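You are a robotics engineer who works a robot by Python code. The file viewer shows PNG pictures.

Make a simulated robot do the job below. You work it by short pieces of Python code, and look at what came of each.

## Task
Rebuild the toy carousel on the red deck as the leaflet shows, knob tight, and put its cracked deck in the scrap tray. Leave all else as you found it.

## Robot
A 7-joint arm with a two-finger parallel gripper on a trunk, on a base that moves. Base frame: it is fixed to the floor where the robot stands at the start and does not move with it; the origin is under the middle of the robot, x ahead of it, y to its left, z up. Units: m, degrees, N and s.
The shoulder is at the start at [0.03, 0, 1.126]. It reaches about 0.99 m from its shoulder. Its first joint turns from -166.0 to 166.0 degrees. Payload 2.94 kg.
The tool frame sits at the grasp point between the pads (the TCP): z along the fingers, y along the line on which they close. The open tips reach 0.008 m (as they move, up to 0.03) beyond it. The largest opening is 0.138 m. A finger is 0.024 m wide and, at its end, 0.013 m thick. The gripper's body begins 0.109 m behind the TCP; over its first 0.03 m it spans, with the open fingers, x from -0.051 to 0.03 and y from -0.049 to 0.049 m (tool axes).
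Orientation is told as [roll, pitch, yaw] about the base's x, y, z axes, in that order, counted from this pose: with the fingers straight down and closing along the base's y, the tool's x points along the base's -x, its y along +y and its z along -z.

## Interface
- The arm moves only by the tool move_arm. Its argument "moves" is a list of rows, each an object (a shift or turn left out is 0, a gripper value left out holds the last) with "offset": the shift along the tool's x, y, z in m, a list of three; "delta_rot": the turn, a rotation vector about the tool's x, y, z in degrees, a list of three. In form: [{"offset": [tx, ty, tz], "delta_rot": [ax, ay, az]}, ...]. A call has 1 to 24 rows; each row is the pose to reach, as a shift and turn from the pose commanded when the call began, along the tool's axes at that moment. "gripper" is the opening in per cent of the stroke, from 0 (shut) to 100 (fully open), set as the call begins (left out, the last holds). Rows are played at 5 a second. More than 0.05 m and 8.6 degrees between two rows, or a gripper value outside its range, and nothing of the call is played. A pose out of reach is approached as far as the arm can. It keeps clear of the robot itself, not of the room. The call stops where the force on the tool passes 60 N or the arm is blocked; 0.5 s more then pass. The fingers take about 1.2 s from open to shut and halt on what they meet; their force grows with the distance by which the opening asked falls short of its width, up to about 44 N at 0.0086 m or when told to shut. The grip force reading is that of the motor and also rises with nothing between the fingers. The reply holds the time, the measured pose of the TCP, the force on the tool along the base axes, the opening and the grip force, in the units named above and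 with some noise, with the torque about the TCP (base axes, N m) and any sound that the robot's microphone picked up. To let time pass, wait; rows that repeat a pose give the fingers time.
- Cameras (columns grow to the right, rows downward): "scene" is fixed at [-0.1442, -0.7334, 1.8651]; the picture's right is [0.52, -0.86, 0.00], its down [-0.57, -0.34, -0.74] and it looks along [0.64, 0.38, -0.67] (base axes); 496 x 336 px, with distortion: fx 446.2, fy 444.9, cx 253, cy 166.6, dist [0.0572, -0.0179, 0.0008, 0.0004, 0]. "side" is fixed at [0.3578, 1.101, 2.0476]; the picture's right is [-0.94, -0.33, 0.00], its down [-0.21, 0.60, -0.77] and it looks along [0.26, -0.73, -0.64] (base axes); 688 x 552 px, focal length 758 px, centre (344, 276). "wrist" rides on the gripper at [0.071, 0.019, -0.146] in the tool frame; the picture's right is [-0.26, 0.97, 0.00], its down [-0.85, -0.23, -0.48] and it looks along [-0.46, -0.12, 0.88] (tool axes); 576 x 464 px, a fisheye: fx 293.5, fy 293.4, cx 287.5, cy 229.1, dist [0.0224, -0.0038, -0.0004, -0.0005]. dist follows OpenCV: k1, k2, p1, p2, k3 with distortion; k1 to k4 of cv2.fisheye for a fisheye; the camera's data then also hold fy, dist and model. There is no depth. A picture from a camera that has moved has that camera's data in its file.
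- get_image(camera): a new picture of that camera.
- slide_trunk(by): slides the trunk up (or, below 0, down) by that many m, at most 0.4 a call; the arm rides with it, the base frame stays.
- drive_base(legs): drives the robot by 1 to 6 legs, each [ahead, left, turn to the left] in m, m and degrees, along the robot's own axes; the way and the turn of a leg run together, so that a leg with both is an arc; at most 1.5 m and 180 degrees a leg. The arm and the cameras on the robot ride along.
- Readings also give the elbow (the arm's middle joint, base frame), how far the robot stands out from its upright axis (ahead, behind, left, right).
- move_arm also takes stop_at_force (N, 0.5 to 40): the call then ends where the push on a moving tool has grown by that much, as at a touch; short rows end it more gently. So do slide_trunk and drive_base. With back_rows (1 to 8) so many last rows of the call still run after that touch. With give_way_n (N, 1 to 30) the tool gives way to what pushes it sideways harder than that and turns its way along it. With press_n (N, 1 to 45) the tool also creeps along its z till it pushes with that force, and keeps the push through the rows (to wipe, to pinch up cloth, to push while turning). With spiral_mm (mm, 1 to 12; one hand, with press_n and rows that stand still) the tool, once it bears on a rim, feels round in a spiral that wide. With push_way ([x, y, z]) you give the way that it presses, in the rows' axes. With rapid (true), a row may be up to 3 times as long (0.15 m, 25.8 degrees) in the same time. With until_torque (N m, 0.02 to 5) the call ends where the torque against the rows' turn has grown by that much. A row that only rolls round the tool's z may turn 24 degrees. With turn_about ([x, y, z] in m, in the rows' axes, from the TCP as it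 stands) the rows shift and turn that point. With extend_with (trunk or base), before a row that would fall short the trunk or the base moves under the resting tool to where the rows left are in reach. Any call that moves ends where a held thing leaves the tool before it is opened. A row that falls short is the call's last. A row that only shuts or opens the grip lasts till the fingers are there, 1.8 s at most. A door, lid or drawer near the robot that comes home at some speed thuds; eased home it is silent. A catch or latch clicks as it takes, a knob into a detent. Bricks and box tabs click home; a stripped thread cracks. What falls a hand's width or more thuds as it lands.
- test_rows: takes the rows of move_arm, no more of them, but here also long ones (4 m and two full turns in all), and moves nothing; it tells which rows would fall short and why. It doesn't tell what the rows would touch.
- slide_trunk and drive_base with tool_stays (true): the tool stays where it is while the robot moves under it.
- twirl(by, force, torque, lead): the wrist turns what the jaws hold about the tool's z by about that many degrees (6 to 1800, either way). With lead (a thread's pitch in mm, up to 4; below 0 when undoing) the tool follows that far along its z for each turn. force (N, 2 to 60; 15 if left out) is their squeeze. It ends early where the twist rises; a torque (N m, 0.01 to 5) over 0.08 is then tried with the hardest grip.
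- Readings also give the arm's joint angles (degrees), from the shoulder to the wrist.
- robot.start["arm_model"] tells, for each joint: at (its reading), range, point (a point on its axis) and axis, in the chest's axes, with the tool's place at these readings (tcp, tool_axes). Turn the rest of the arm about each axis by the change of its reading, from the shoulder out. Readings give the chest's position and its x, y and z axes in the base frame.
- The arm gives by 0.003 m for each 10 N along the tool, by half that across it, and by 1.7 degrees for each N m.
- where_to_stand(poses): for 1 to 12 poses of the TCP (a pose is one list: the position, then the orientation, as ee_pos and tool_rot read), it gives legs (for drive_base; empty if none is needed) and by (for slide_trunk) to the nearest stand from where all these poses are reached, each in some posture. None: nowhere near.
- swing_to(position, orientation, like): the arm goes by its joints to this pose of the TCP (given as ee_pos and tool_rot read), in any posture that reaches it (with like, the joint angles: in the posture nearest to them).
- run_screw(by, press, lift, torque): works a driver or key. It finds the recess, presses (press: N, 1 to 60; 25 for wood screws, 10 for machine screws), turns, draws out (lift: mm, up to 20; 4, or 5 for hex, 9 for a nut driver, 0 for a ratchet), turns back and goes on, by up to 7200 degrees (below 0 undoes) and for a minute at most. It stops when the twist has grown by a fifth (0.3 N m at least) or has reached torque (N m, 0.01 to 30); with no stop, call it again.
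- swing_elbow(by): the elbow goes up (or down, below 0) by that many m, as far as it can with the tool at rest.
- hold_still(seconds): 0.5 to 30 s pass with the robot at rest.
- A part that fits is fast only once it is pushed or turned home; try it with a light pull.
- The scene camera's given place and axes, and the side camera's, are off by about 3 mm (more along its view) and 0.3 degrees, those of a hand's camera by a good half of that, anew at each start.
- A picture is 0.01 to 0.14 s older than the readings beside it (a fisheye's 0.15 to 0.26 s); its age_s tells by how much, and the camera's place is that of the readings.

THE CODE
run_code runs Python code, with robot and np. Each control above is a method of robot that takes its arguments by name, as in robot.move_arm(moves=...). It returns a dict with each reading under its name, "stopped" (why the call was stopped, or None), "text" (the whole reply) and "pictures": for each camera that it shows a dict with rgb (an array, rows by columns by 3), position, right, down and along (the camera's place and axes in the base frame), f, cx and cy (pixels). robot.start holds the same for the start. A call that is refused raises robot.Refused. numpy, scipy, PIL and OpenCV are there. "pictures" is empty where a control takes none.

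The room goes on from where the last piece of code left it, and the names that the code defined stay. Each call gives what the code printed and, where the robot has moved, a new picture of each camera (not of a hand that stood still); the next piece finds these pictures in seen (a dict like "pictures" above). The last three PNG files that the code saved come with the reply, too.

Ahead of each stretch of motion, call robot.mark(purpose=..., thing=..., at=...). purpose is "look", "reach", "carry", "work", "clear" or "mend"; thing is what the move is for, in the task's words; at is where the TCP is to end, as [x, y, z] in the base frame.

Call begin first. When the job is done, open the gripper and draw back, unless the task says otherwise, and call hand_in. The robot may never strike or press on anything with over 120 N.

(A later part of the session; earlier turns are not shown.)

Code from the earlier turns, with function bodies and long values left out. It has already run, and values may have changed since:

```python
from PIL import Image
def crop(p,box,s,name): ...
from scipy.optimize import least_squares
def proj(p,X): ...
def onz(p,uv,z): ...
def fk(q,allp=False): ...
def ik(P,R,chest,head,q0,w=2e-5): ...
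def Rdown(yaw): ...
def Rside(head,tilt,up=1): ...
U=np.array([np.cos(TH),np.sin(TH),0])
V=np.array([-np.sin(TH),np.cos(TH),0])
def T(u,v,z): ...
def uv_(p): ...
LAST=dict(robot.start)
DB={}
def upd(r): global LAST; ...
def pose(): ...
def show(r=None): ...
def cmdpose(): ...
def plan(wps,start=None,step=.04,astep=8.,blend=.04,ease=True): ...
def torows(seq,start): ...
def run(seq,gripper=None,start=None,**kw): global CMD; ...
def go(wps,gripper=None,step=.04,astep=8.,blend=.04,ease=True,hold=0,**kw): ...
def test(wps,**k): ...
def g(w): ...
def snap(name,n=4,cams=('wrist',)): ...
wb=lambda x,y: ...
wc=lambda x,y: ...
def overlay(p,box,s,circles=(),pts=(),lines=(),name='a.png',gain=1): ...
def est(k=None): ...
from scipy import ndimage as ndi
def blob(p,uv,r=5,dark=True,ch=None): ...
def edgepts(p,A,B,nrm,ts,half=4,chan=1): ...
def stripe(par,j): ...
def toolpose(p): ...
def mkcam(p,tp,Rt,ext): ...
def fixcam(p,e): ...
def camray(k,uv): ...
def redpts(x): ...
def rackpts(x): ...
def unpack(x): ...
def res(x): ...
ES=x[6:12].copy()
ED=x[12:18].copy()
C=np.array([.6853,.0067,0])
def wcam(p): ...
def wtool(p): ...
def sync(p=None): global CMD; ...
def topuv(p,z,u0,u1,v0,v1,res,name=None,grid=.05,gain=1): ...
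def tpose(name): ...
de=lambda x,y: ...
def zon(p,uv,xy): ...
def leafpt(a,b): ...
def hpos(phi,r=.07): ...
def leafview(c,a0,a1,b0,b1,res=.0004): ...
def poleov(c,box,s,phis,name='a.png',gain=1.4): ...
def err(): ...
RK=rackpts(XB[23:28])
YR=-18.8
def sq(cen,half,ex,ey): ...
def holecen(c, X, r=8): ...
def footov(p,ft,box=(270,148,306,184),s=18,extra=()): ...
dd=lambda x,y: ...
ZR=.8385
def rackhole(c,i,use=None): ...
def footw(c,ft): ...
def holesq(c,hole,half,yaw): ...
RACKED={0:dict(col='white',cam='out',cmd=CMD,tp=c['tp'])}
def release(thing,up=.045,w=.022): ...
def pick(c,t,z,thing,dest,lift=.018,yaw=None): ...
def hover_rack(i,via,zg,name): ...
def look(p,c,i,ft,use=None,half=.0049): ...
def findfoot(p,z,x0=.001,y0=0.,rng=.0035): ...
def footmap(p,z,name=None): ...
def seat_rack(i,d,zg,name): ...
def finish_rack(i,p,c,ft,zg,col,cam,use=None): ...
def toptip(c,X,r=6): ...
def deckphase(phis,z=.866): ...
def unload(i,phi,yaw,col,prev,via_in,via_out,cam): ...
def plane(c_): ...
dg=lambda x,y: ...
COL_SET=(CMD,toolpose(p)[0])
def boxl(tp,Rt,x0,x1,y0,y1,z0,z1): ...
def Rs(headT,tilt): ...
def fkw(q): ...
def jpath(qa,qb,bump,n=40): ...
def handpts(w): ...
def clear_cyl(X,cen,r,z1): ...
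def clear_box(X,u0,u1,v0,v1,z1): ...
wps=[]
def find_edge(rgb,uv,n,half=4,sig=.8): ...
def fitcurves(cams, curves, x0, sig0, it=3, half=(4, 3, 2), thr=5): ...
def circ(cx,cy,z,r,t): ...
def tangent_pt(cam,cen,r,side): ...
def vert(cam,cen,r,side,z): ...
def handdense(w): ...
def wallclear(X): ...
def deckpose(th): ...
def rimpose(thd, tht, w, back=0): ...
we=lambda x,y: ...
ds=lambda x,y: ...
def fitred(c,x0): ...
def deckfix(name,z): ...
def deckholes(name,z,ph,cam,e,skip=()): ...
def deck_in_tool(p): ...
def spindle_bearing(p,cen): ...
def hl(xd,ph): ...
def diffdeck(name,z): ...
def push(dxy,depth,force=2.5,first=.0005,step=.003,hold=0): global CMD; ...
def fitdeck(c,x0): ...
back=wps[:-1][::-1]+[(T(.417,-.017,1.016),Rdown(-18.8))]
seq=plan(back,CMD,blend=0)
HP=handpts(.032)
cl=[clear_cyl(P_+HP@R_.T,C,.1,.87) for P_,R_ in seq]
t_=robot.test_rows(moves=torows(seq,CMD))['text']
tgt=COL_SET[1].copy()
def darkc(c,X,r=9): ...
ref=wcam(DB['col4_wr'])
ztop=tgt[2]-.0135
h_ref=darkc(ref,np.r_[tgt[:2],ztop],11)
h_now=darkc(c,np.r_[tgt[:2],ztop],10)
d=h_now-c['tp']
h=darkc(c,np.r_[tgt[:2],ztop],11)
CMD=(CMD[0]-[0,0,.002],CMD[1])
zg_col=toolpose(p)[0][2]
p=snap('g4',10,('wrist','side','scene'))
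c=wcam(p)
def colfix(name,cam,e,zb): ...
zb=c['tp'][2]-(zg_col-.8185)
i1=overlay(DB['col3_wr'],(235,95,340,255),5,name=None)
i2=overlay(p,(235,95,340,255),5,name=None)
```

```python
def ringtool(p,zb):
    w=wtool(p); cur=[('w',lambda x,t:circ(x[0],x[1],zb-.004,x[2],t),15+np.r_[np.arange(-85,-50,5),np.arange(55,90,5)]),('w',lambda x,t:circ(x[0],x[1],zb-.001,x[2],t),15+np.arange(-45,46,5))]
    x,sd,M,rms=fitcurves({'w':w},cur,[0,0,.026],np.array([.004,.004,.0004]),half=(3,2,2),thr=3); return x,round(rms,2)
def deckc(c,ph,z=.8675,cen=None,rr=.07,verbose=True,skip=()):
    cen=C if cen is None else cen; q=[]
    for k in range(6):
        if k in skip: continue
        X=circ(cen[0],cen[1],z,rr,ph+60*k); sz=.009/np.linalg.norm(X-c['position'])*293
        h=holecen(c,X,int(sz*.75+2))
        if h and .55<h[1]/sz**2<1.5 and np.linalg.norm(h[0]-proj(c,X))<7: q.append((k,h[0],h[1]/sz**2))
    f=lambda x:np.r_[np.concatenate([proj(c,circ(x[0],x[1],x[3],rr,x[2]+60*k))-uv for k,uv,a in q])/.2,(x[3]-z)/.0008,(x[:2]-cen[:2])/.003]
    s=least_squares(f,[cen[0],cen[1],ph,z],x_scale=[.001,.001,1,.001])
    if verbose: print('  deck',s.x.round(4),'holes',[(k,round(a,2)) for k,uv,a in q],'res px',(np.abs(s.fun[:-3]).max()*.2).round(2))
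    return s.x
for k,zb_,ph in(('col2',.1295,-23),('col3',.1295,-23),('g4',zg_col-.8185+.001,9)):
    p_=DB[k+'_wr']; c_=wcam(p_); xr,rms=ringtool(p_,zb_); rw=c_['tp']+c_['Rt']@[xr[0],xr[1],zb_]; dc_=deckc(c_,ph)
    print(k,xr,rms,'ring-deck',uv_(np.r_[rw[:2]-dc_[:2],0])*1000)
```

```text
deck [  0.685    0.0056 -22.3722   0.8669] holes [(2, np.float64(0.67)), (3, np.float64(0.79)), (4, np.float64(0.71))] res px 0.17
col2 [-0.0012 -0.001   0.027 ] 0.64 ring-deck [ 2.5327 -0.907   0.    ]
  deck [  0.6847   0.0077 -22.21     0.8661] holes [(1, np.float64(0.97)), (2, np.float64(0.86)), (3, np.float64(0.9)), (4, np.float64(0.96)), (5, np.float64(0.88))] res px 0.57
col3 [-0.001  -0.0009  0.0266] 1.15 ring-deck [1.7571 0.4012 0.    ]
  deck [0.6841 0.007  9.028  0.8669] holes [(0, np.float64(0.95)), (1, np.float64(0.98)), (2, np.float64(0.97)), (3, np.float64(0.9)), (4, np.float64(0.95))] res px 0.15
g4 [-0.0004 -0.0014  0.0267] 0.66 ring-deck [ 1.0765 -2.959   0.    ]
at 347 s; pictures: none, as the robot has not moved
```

```python
go([(CMD[0]+T(.0002,.0021,-.004),None)],step=.003,hold=1); err()
def colcheck(name):
    p=snap(name,10,('wrist','side','scene')); c=wcam(p); zb=c['tp'][2]-(zg_col-.8185); m=[]
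    for cam,e in(('si',ED),('sc',ES)):
        xc,xr,sp,rt=colfix(name,cam,e,zb); m.append((xc[0]+xr[0])/2-sp)
    ab=np.linalg.solve([[-.828,-.56],[.86,-.51]],m)
    zb_=zg_col-.8185+.001; xr,rms=ringtool(p,zb_); rw=c['tp']+c['Rt']@[xr[0],xr[1],zb_]; dc_=deckc(c,9)
    print('z',c['tp'][2],'fixed cams',ab*1000,'wrist',uv_(np.r_[rw[:2]-dc_[:2],0])[:2]*1000-[1.7,-.3])
colcheck('g5')
```

```text
t 347.6 pos [0.6862, 0.0071, 1.1743] rot [0.1, 0.0, -18.6] F [0.7, -0.3, -1.5] M [0.02, -0.01, -0.02] w 0.0517 gf 43.8 q [-45.7, 31.8, -3.3, 58.3, 1.8, 89.8, 43.9] stop None
  err mm [-0.5 -0.5  2.9] rot [ 0.09 -0.03  0.2 ]
g5 si shaft [-0.64 21.12 -1.43] ring [ 0.03 25.74] spindle -0.1 0.24 16 dir [-0.8 -0.6  0. ]
g5 sc shaft [ 0.93 21.69  1.55] ring [ 1.21 25.19] spindle 0.16 0.27 16 dir [ 0.75 -0.66  0.  ]
  deck [0.685  0.0072 9.1303 0.8675] holes [(0, np.float64(0.9)), (1, np.float64(0.93)), (2, np.float64(0.92)), (3, np.float64(0.97)), (4, np.float64(0.94))] res px 0.22
z 1.1745750145899998 fixed cams [ 0.6818 -0.6426] wrist [ 0.3567 -0.4451]
at 348 s; pictures: scene, wrist, side
```

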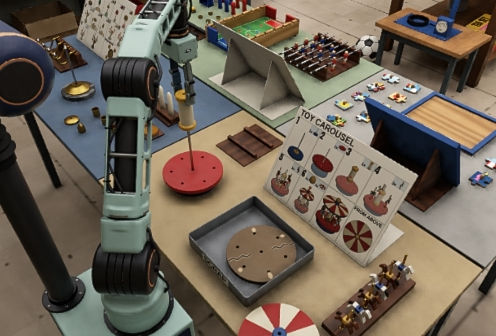

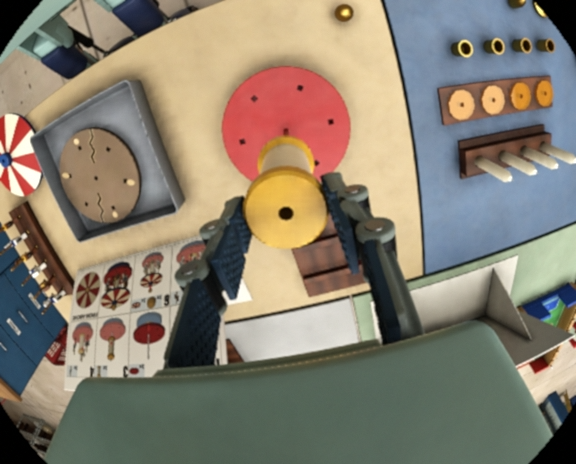

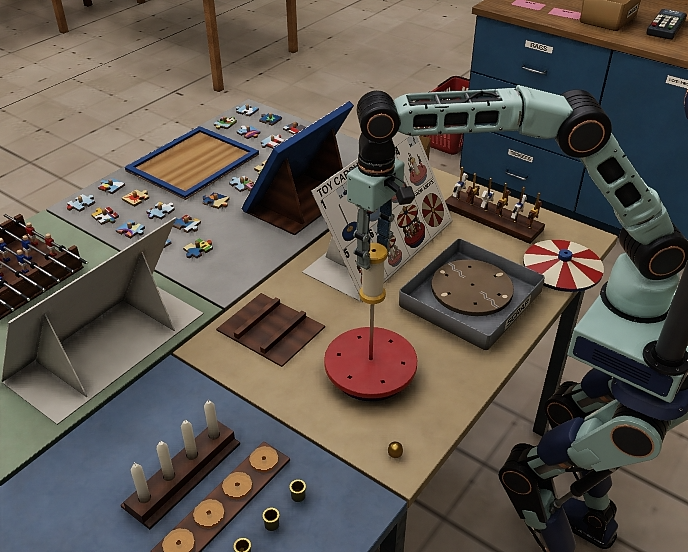

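```python
r=push(T(-.0005,.0005,0),.03,force=3,first=.0005,step=.002,hold=2); err()
p=snap('g6',6,('wrist','side')); crop(DB['g6_si'],(330,230,430,400),6,'b.png')
```

```text
push: went 0.03 stopped False pos [0.6851, 0.0084, 1.1435] F [-0.8, -0.3, -1.6] M [-0.09, 0.03, -0.01] w 0.0517 t 351.4 ['mean force: [-0.16, -1.15, -1.31]']
  err mm [-0.9  0.   1.7] rot [ 0.06 -0.13  0.2 ]
at 351 s; pictures: scene, wrist, side, b.png
```

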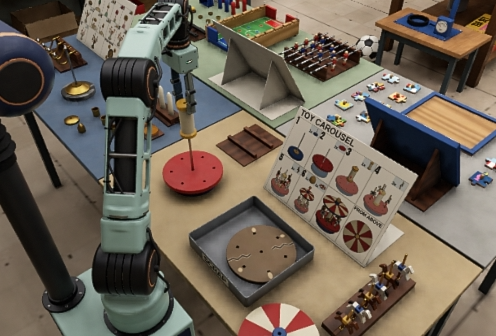

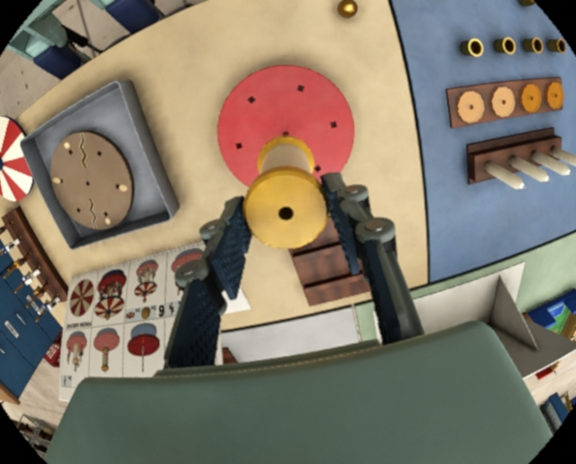

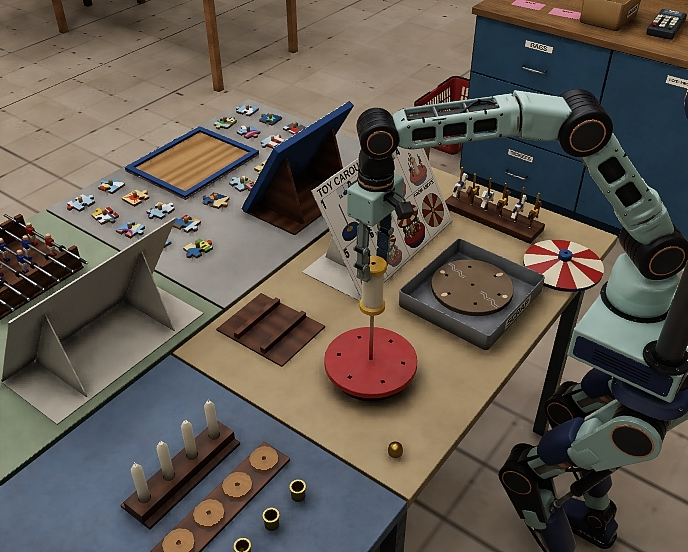

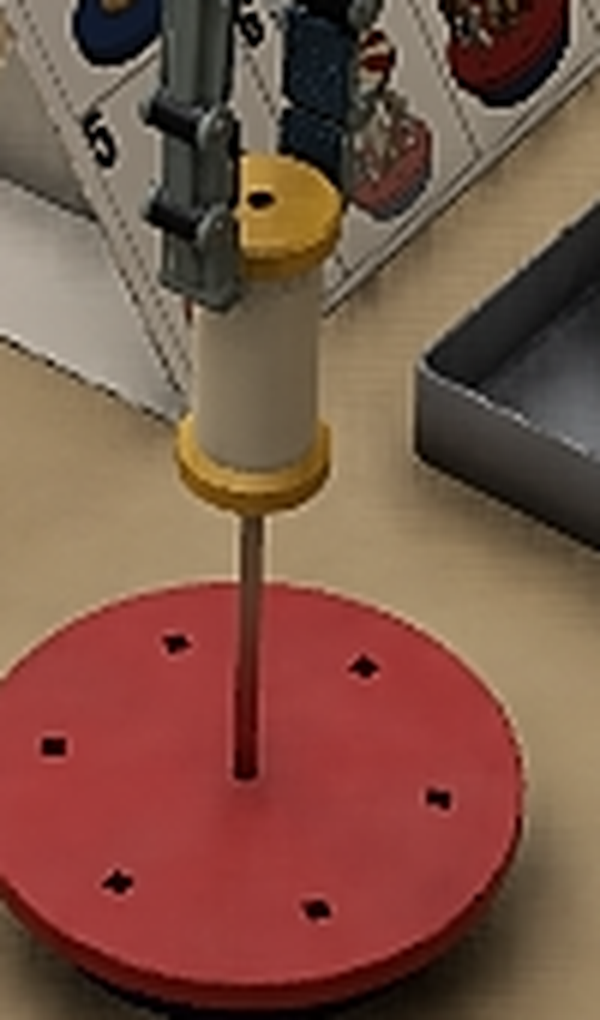

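```python
r=push([0,-.0006],CMD[0][2]-.988,force=5,first=.004,step=.007); err()
p=snap('g7',6,('wrist','side')); print(toolpose(p)[0], 'expected z',.9972-(.9479-zg_col))
i1=overlay(DB['col2_wr'],(220,110,360,280),4,name=None); i2=overlay(p,(220,110,360,280),4,name=None)
Image.fromarray(np.hstack([i1,i2])).save('a.png')
```

```text
push: went 0.1475 stopped True pos [0.6851, 0.0064, 0.9947] F [0.3, 0.7, 0.7] M [0.02, -0.04, -0.01] w 0.0517 t 358.3 []
  err mm [-0.9 -1.5  0.8] rot [ 0.16 -0.16  0.2 ]
[0.6856 0.0065 0.9956] expected z 0.9949373247100001
at 358 s; pictures: scene, wrist, side, a.png
```

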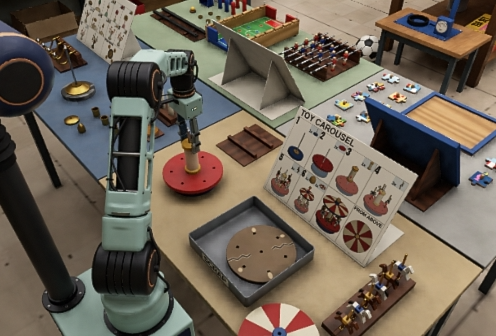

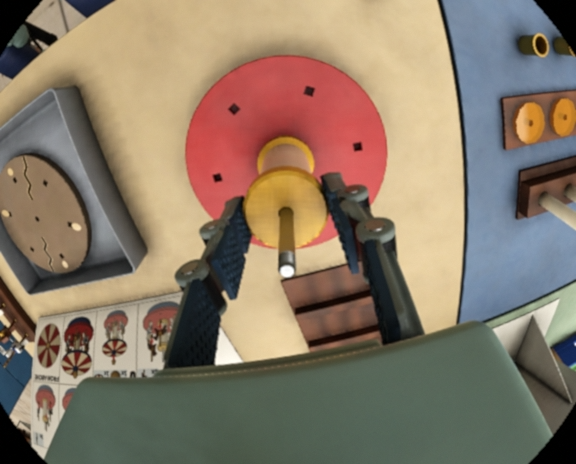

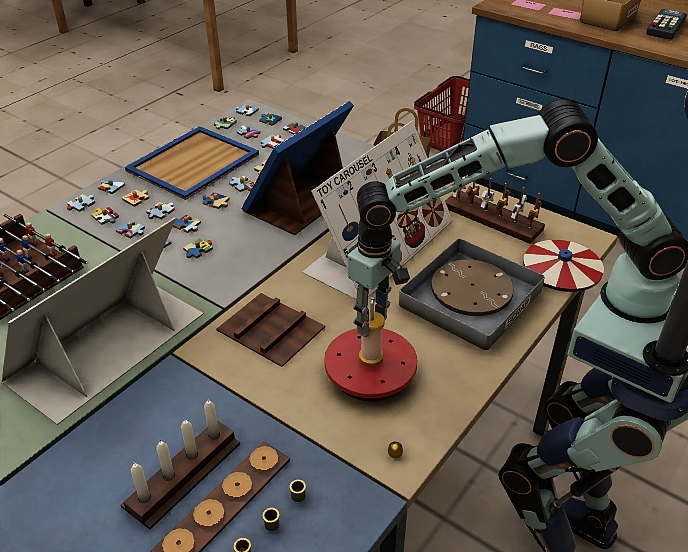

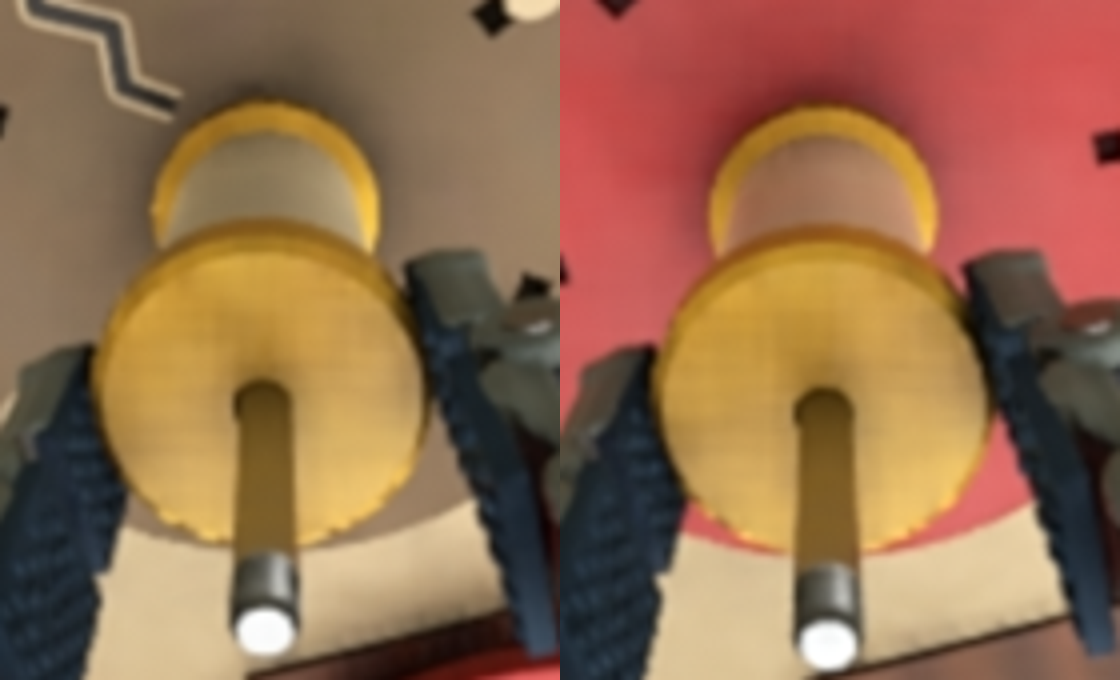

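```python
a=release('carousel column',up=.092,w=.072)
p=snap('g8',8); c=wcam(p); DK=deckc(c,9)
for k in(1,2,3,4):
    X=circ(DK[0],DK[1],DK[3],.07,DK[2]+60*k); h=holecen(c,X,9); uv=proj(c,X); J=np.array([proj(c,X+[.001,0,0])-uv,proj(c,X+[0,.001,0])-uv]); print(k,'side mm',np.sqrt(h[1]/abs(np.linalg.det(J))))
Image.fromarray(topuv(c,DK[3],.53,.70,.10,.33,.0002,grid=0)).save('b.png')
def fetch(i,via,pre=()):
    col=RACKED[i]['col']; H=RK[i]+[-.0005,-.0003,0]
    robot.mark(purpose='reach',thing=col+' horse',at=list(H+[0,0,.947]))
    if len(pre): go(list(pre),step=.04,ease=False)
    go(via+[(H+[0,0,1.005],Rdown(YR)),(H+[0,0,.982],Rdown(YR))],gripper=g(.022),blend=.02,hold=1); err()
    p=snap('p%da'%i,6); c=wcam(p)
    t=toptip(c,H+[0,0,.940],8)[1]; print('top',t-H)
    overlay(c,(220,110,360,250),4,[(t[0],t[1],.94,.003,10)],name='b.png',gain=1.4)
    assert np.linalg.norm((t-H)[:2])<.007
    t[:2]=.5*t[:2]+.5*H[:2]
    return c,t
c,t=fetch(4,[(T(.655,.08,1.09),None)],pre=[(a,None)])
```

```text
deck [0.6846 0.0067 9.0521 0.8678] holes [(0, np.float64(0.65)), (1, np.float64(0.71)), (2, np.float64(0.82)), (3, np.float64(0.81)), (4, np.float64(0.68))] res px 0.13
1 side mm 7.637457371239284
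2 side mm 7.895494997247112
3 side mm 7.926873140367411
4 side mm 7.591090209117546
t 360.1 pos [0.6864, 0.0057, 1.0872] rot [0.3, -0.1, -18.6] F [0.7, -0.1, -0.4] M [0.01, -0.01, 0.0] w 0.0722 gf 0.0 q [-45.4, 32.3, -2.5, 71.9, 1.5, 75.6, 43.9] stop None
t 364.3 pos [0.4807, -0.6449, 0.9809] rot [0.4, -0.2, -18.6] F [0.3, -0.5, 0.2] M [0.0, -0.03, -0.01] w 0.0222 gf 0.1 q [17.7, 29.6, -23.3, 97.6, 14.2, 55.7, -45.4] stop None
  err mm [-0.9 -1.5 -1.2] rot [ 0.31 -0.32  0.2 ]
top [0.0031 0.0033 0.94  ]
at 364 s; pictures: scene, wrist, side, b.png
```

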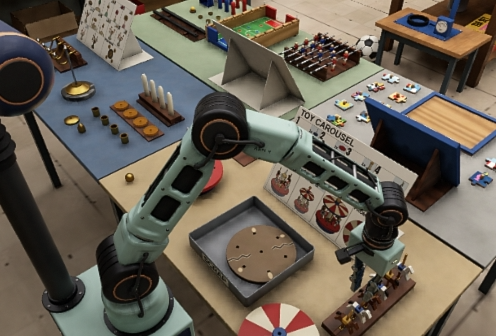

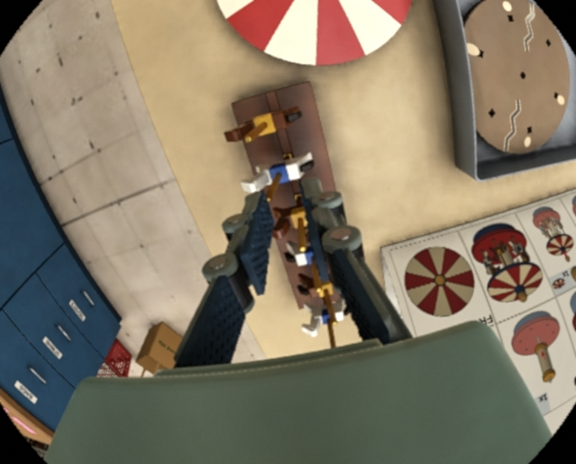

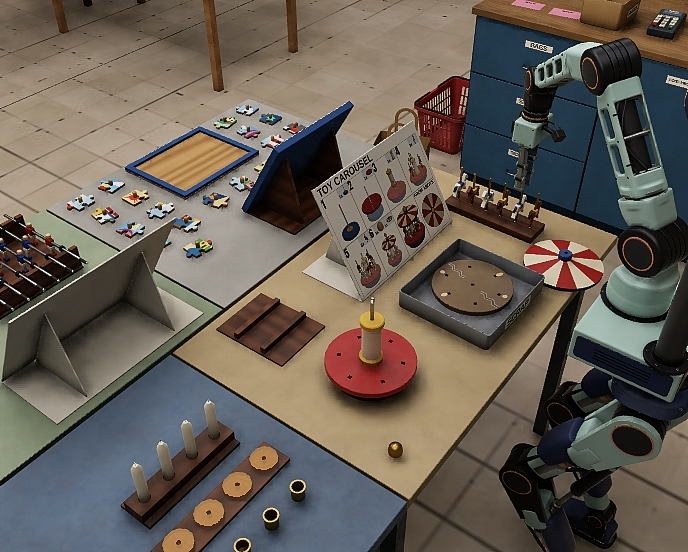

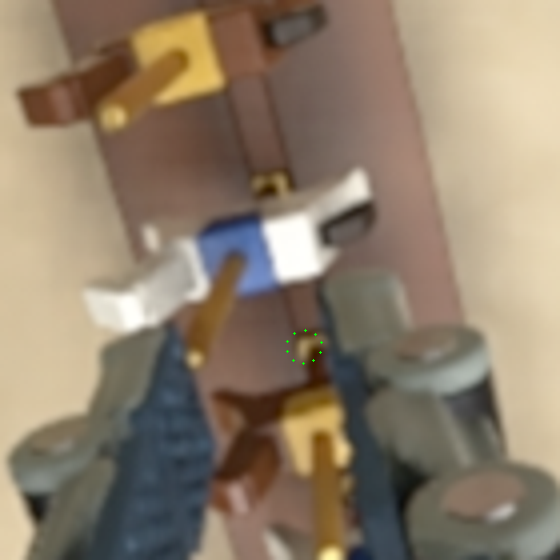

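```python
import inspect
from PIL import Image
p=snap('p4b',8,cams=('wrist','side','scene')) if False else None
for cam,n in (('wrist','a.png'),('side','b.png'),('scene','c.png')):
    r=robot.get_image(camera=cam)
    im=r['pictures'][cam]['rgb']
    Image.fromarray(im.astype(np.uint8)).resize((im.shape[1]*2,im.shape[0]*2),Image.LANCZOS).save(n)
```

```text
at 364 s; pictures: a.png, b.png, c.png
```

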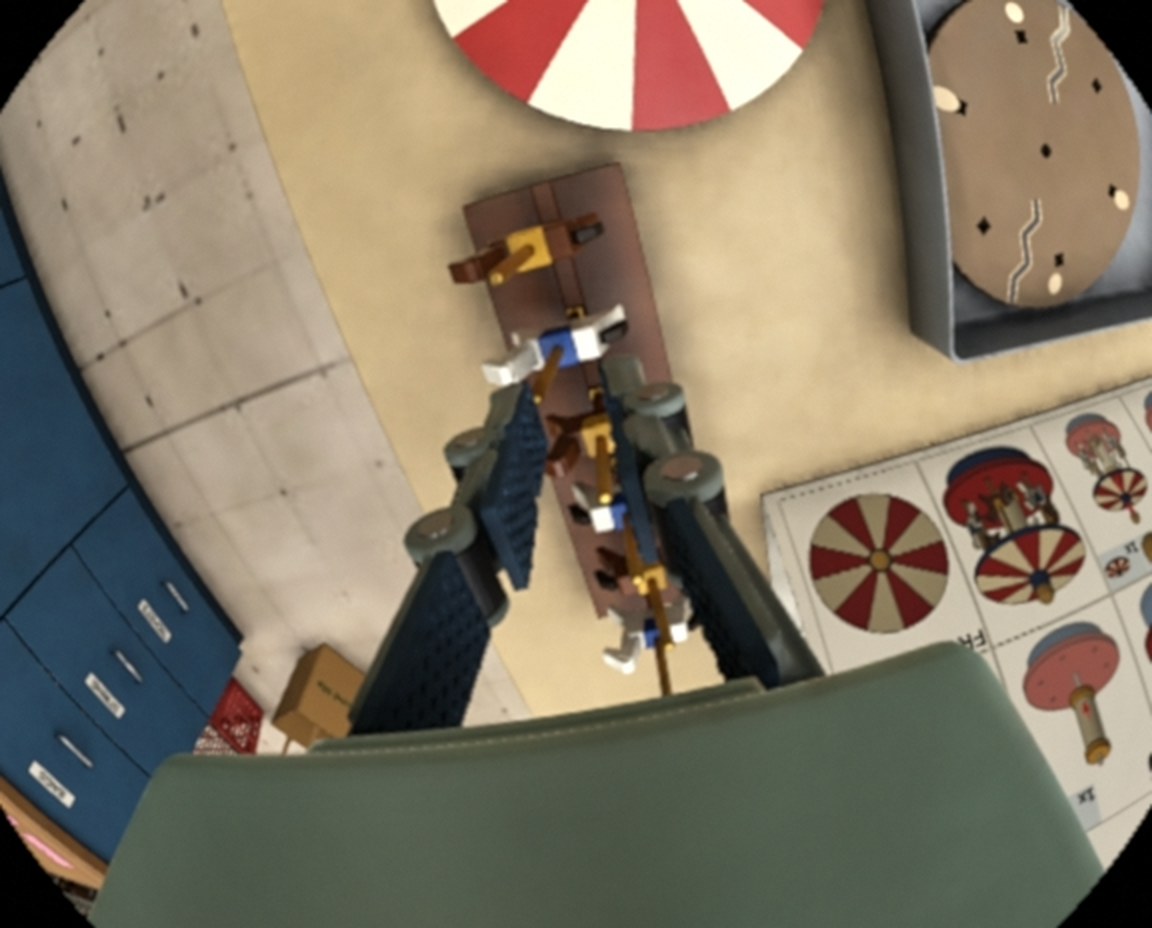

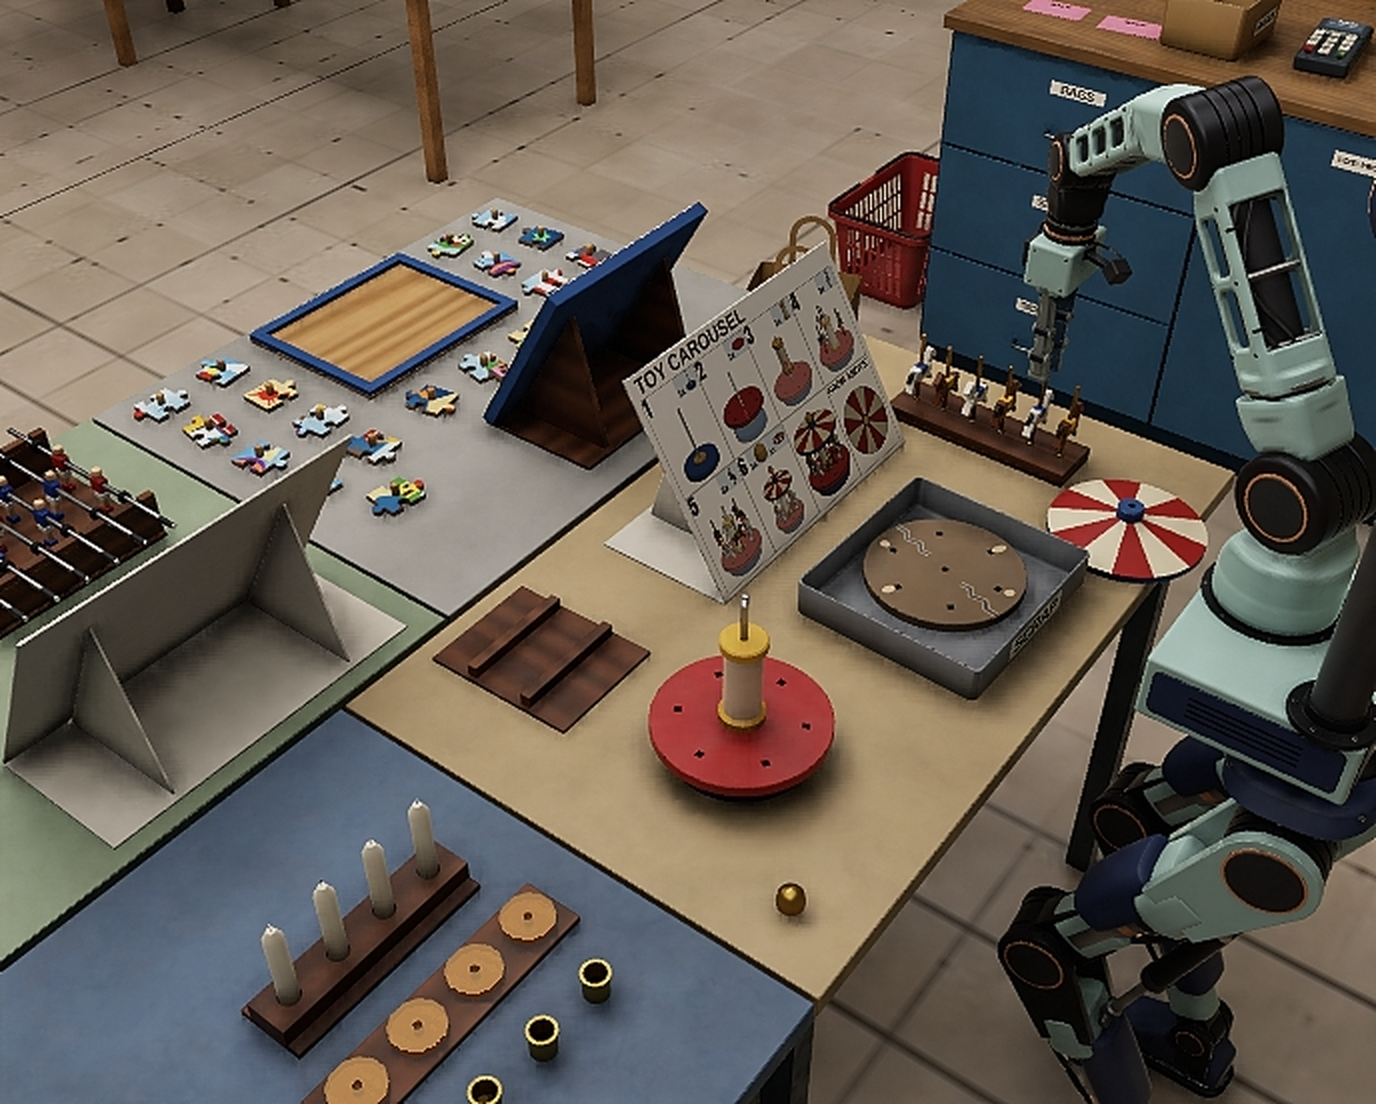

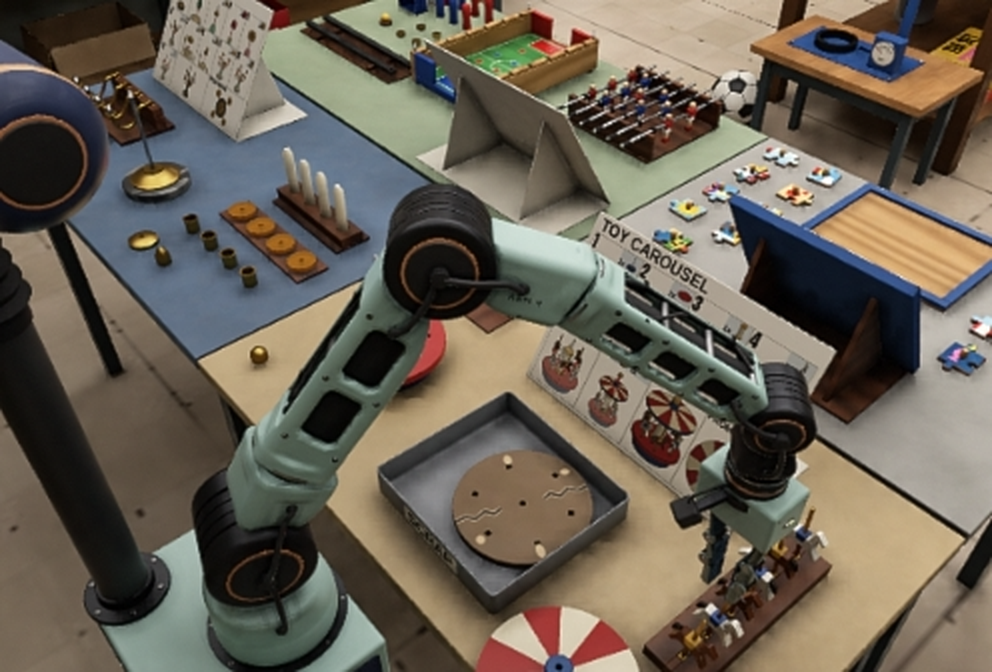

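```python
p=snap('p4b',8,cams=('wrist','side','scene')); c=wcam(p)
cs=fixcam(DB['p4b_si'],ED)
pts=[RK[i]+[0,0,.940] for i in range(6)]+[RK[i]+[0,0,ZR] for i in range(6)]
overlay(c,(215,90,365,350),5,pts=pts,name='a.png',gain=1.4)
overlay(cs,(440,150,560,250),10,pts=pts,name='b.png',gain=1.4)
X=onz(c,(268.5,199),.940); print(X, uv_(X-RK[4]))
X5=onz(c,(248.5,139),.940); print(X5, uv_(X5-RK[5]))
print(c['tp'], uv_(c['tp']-RK[4]))
```

```text
[ 0.4756 -0.6569  0.94  ] [-0.0018 -0.0147  0.94  ]
[ 0.4343 -0.6435  0.94  ] [-0.0003 -0.0153  0.94  ]
[ 0.4805 -0.6455  0.9803] [-0.0006 -0.0024  0.9803]
at 364 s; pictures: a.png, b.png
```

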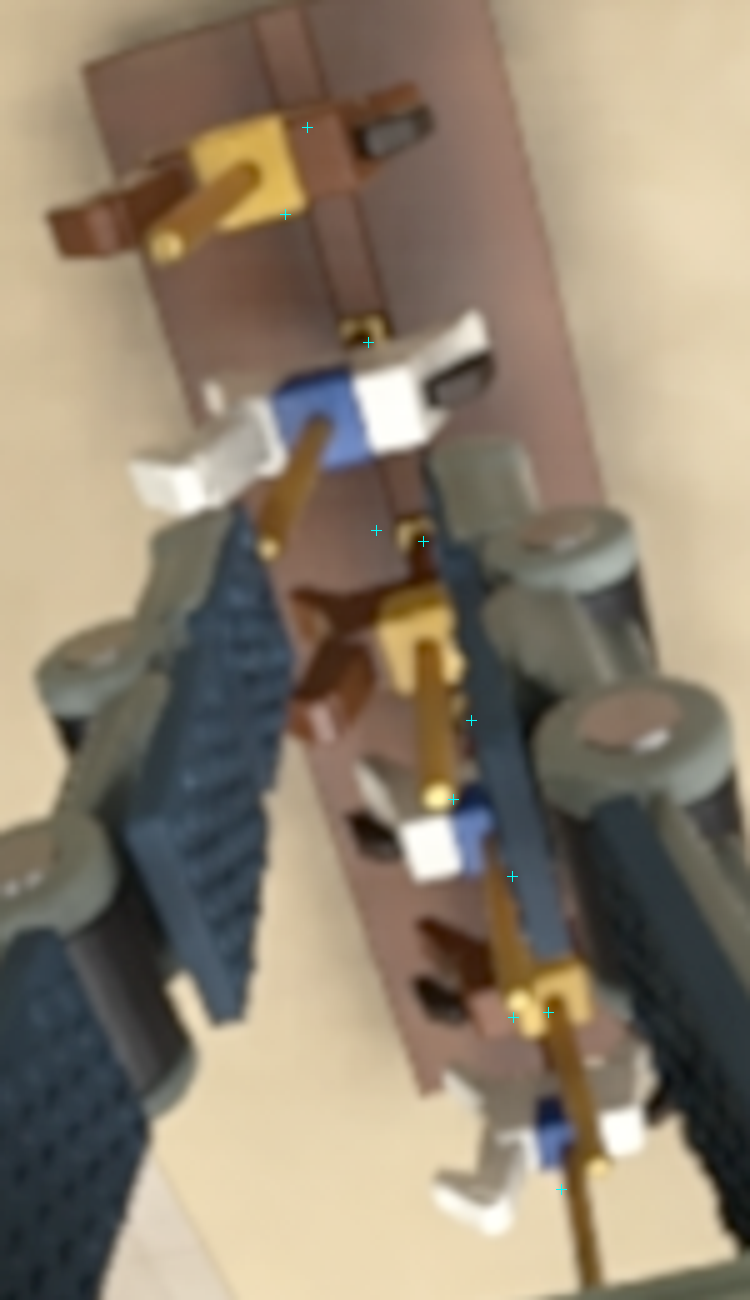

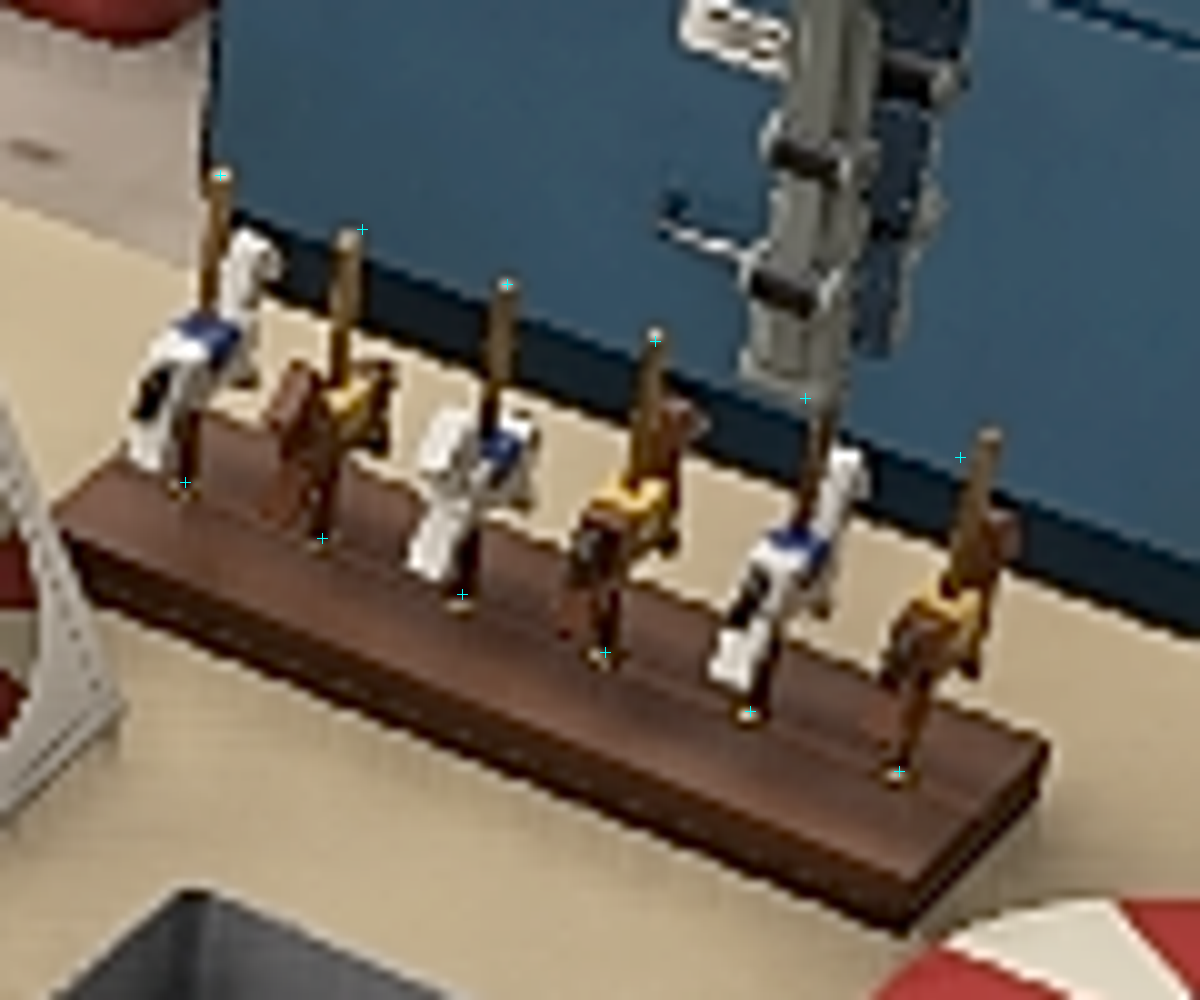

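```python
def pick(c,t,z,thing,dest,lift=.018,yaw=None,w=None):
    d=t-c['tp']; R_=CMD[1] if yaw is None else Rdown(yaw)
    x,y=CMD[0][0]+d[0],CMD[0][1]+d[1]
    go([([x,y,z+.024],R_),([x,y,z],None)],step=.014 if w else .018,blend=.006,hold=1,gripper=None if w is None else g(w)); err()
    run([CMD],gripper=0); show(); zg=np.mean([e[2] for e in est()])
    assert .004<LAST['grip_width']<.009
    robot.mark(purpose='carry',thing=thing,at=list(dest))
    r=go([(CMD[0]+[0,0,lift],None)],step=.005,ease=False,stop_at_force=6)
    assert not r['stopped']
    return zg
robot.mark(purpose='reach',thing='white horse',at=list(RK[4]+[0,0,.947]))
t=RK[4]-.001*U-.001*V+[0,0,.94]
zg=pick(c,t,.947,'white horse',hpos(69)+[0,0,.978],w=.046)
print(zg)
p=snap('p4c',6,cams=('wrist','side')); c=wcam(p)
ft,sc=findfoot(p,.113+zg-.9476); print(ft,sc)
Image.fromarray(footov(p,ft)).save('a.png')
overlay(c,(220,110,360,300),5,name='b.png',gain=1.4)
```

```text
t 365.6 pos [0.4819, -0.6426, 0.9457] rot [0.4, -0.2, -18.6] F [0.8, 0.0, 0.0] M [-0.01, -0.01, 0.02] w 0.0464 gf 0.0 q [18.1, 32.2, -22.1, 99.8, 15.5, 51.0, -46.0] stop None
  err mm [ 0.5  0.3 -1. ] rot [ 0.31 -0.32  0.2 ]
t 366.5 pos [0.4818, -0.6428, 0.9456] rot [0.3, -0.3, -18.6] F [-0.1, -0.4, -0.2] M [-0.04, 0.01, 0.0] w 0.0061 gf 42.7 q [18.1, 32.2, -22.1, 99.8, 15.4, 51.0, -46.0] stop None
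    ['mean force: [-0.15, -0.21, -0.23]']
t 367.7 pos [0.4808, -0.6426, 0.9657] rot [0.3, -0.3, -18.6] F [0.3, 0.1, 0.4] M [-0.02, 0.0, -0.01] w 0.0061 gf 42.9 q [17.9, 30.6, -22.6, 98.9, 14.6, 53.4, -45.5] stop None
0.9458896847769721
[-0.0004 -0.0013  0.1113] 2.18
at 368 s; pictures: scene, wrist, side, a.png, b.png
```

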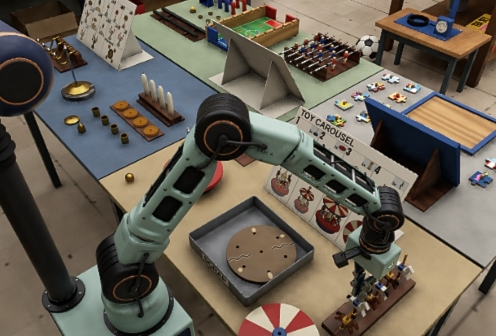

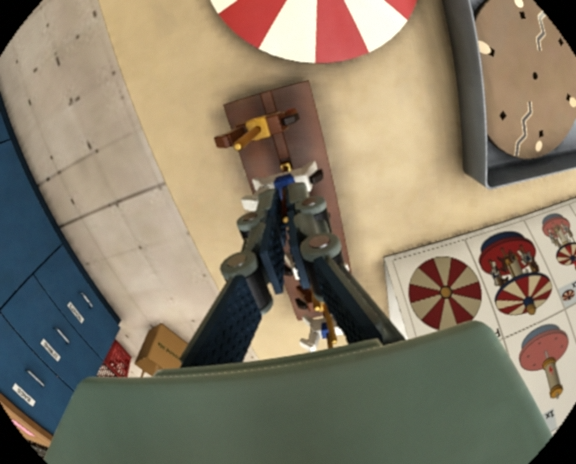

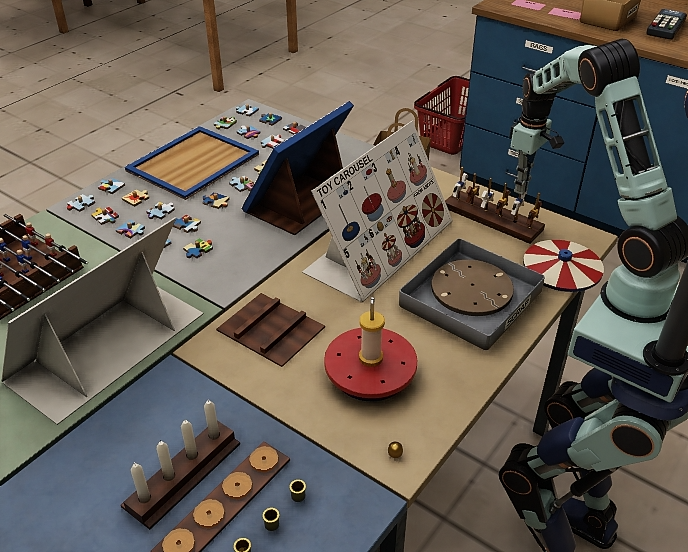

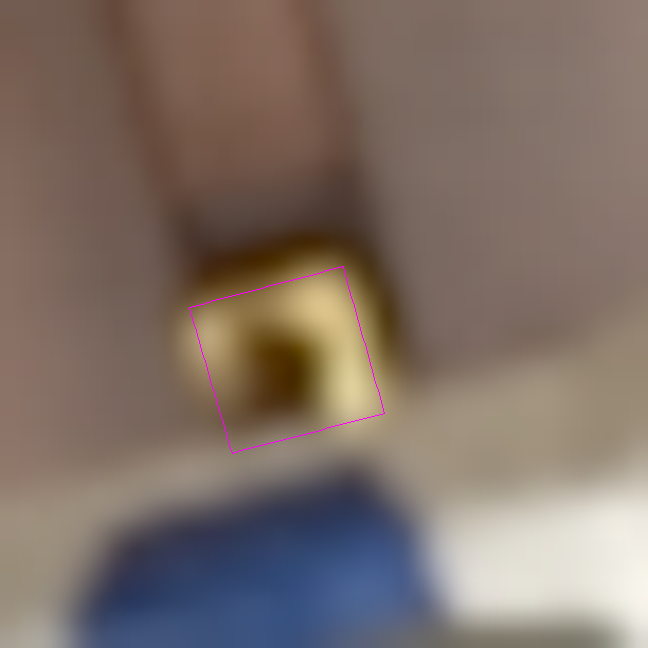

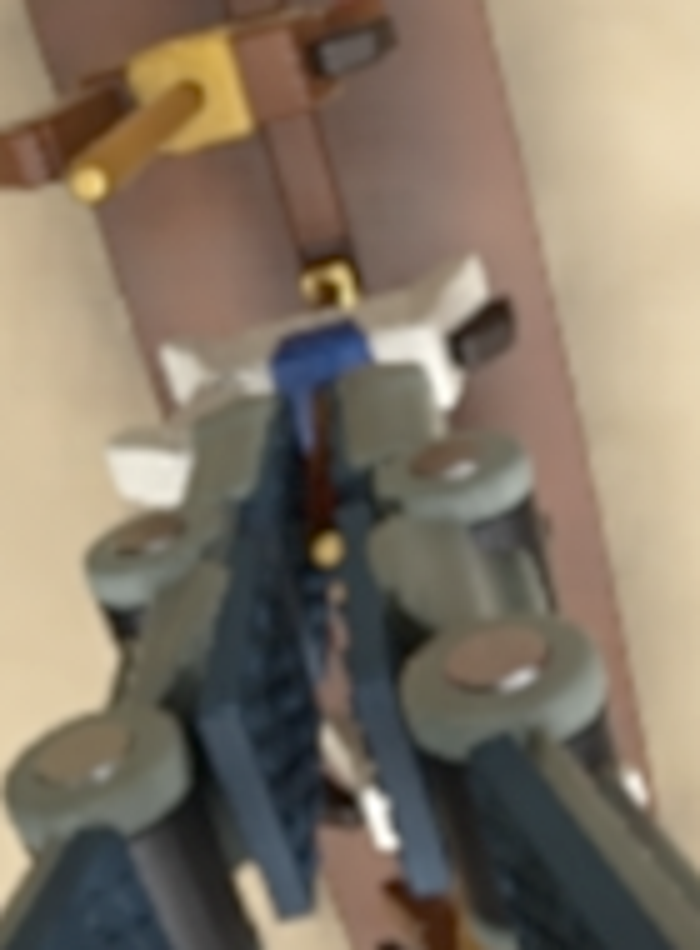

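```python
def rect(p,z,half=(.03,.04),h=.0001,gain=1.4):
    w=wtool(p); xs=np.arange(half[0],-half[0],-h); ys=np.arange(-half[1],half[1],h)
    X,Y=np.meshgrid(xs,ys,indexing='ij'); uv=proj(w,np.c_[X.ravel(),Y.ravel(),np.full(X.size,z)])
    im=np.stack([ndi.map_coordinates(p['rgb'][...,k].astype(float),[uv[:,1],uv[:,0]],order=3).reshape(X.shape) for k in range(3)],-1)
    im=np.clip(255*(np.clip(im,0,255)/255)**(1/gain),0,255).astype(np.uint8).copy()
    return im
def grid(im,n=50):
    im=im.copy()
    for i in range(0,im.shape[0],n): im[i,::4]=(0,255,255)
    for j in range(0,im.shape[1],n): im[::4,j]=(0,255,255)
    return im
ims=[grid(rect(DB[k],.065)) for k in ('r4a_wr','p4c_wr','r0a_wr','r2a_wr')]
Image.fromarray(np.vstack([np.hstack(ims[:2]),np.hstack(ims[2:])])).save('a.png')
for k in ('r0a_wr','r1a_wr','r2a_wr','r3a_wr','r4a_wr','r5a_wr'): print(k,findfoot(DB[k],.113))
```

```text
r0a_wr (array([ 0.0004, -0.0004,  0.113 ]), np.float64(2.17))
r1a_wr (array([-0.001 , -0.0006,  0.113 ]), np.float64(2.19))
r2a_wr (array([-0.0012, -0.0008,  0.113 ]), np.float64(2.2))
r3a_wr (array([-0.0016, -0.0009,  0.113 ]), np.float64(2.21))
r4a_wr (array([ 0.0003, -0.0006,  0.113 ]), np.float64(2.16))
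r5a_wr (array([-0.0007, -0.0005,  0.113 ]), np.float64(2.19))
at 368 s; pictures: a.png
```

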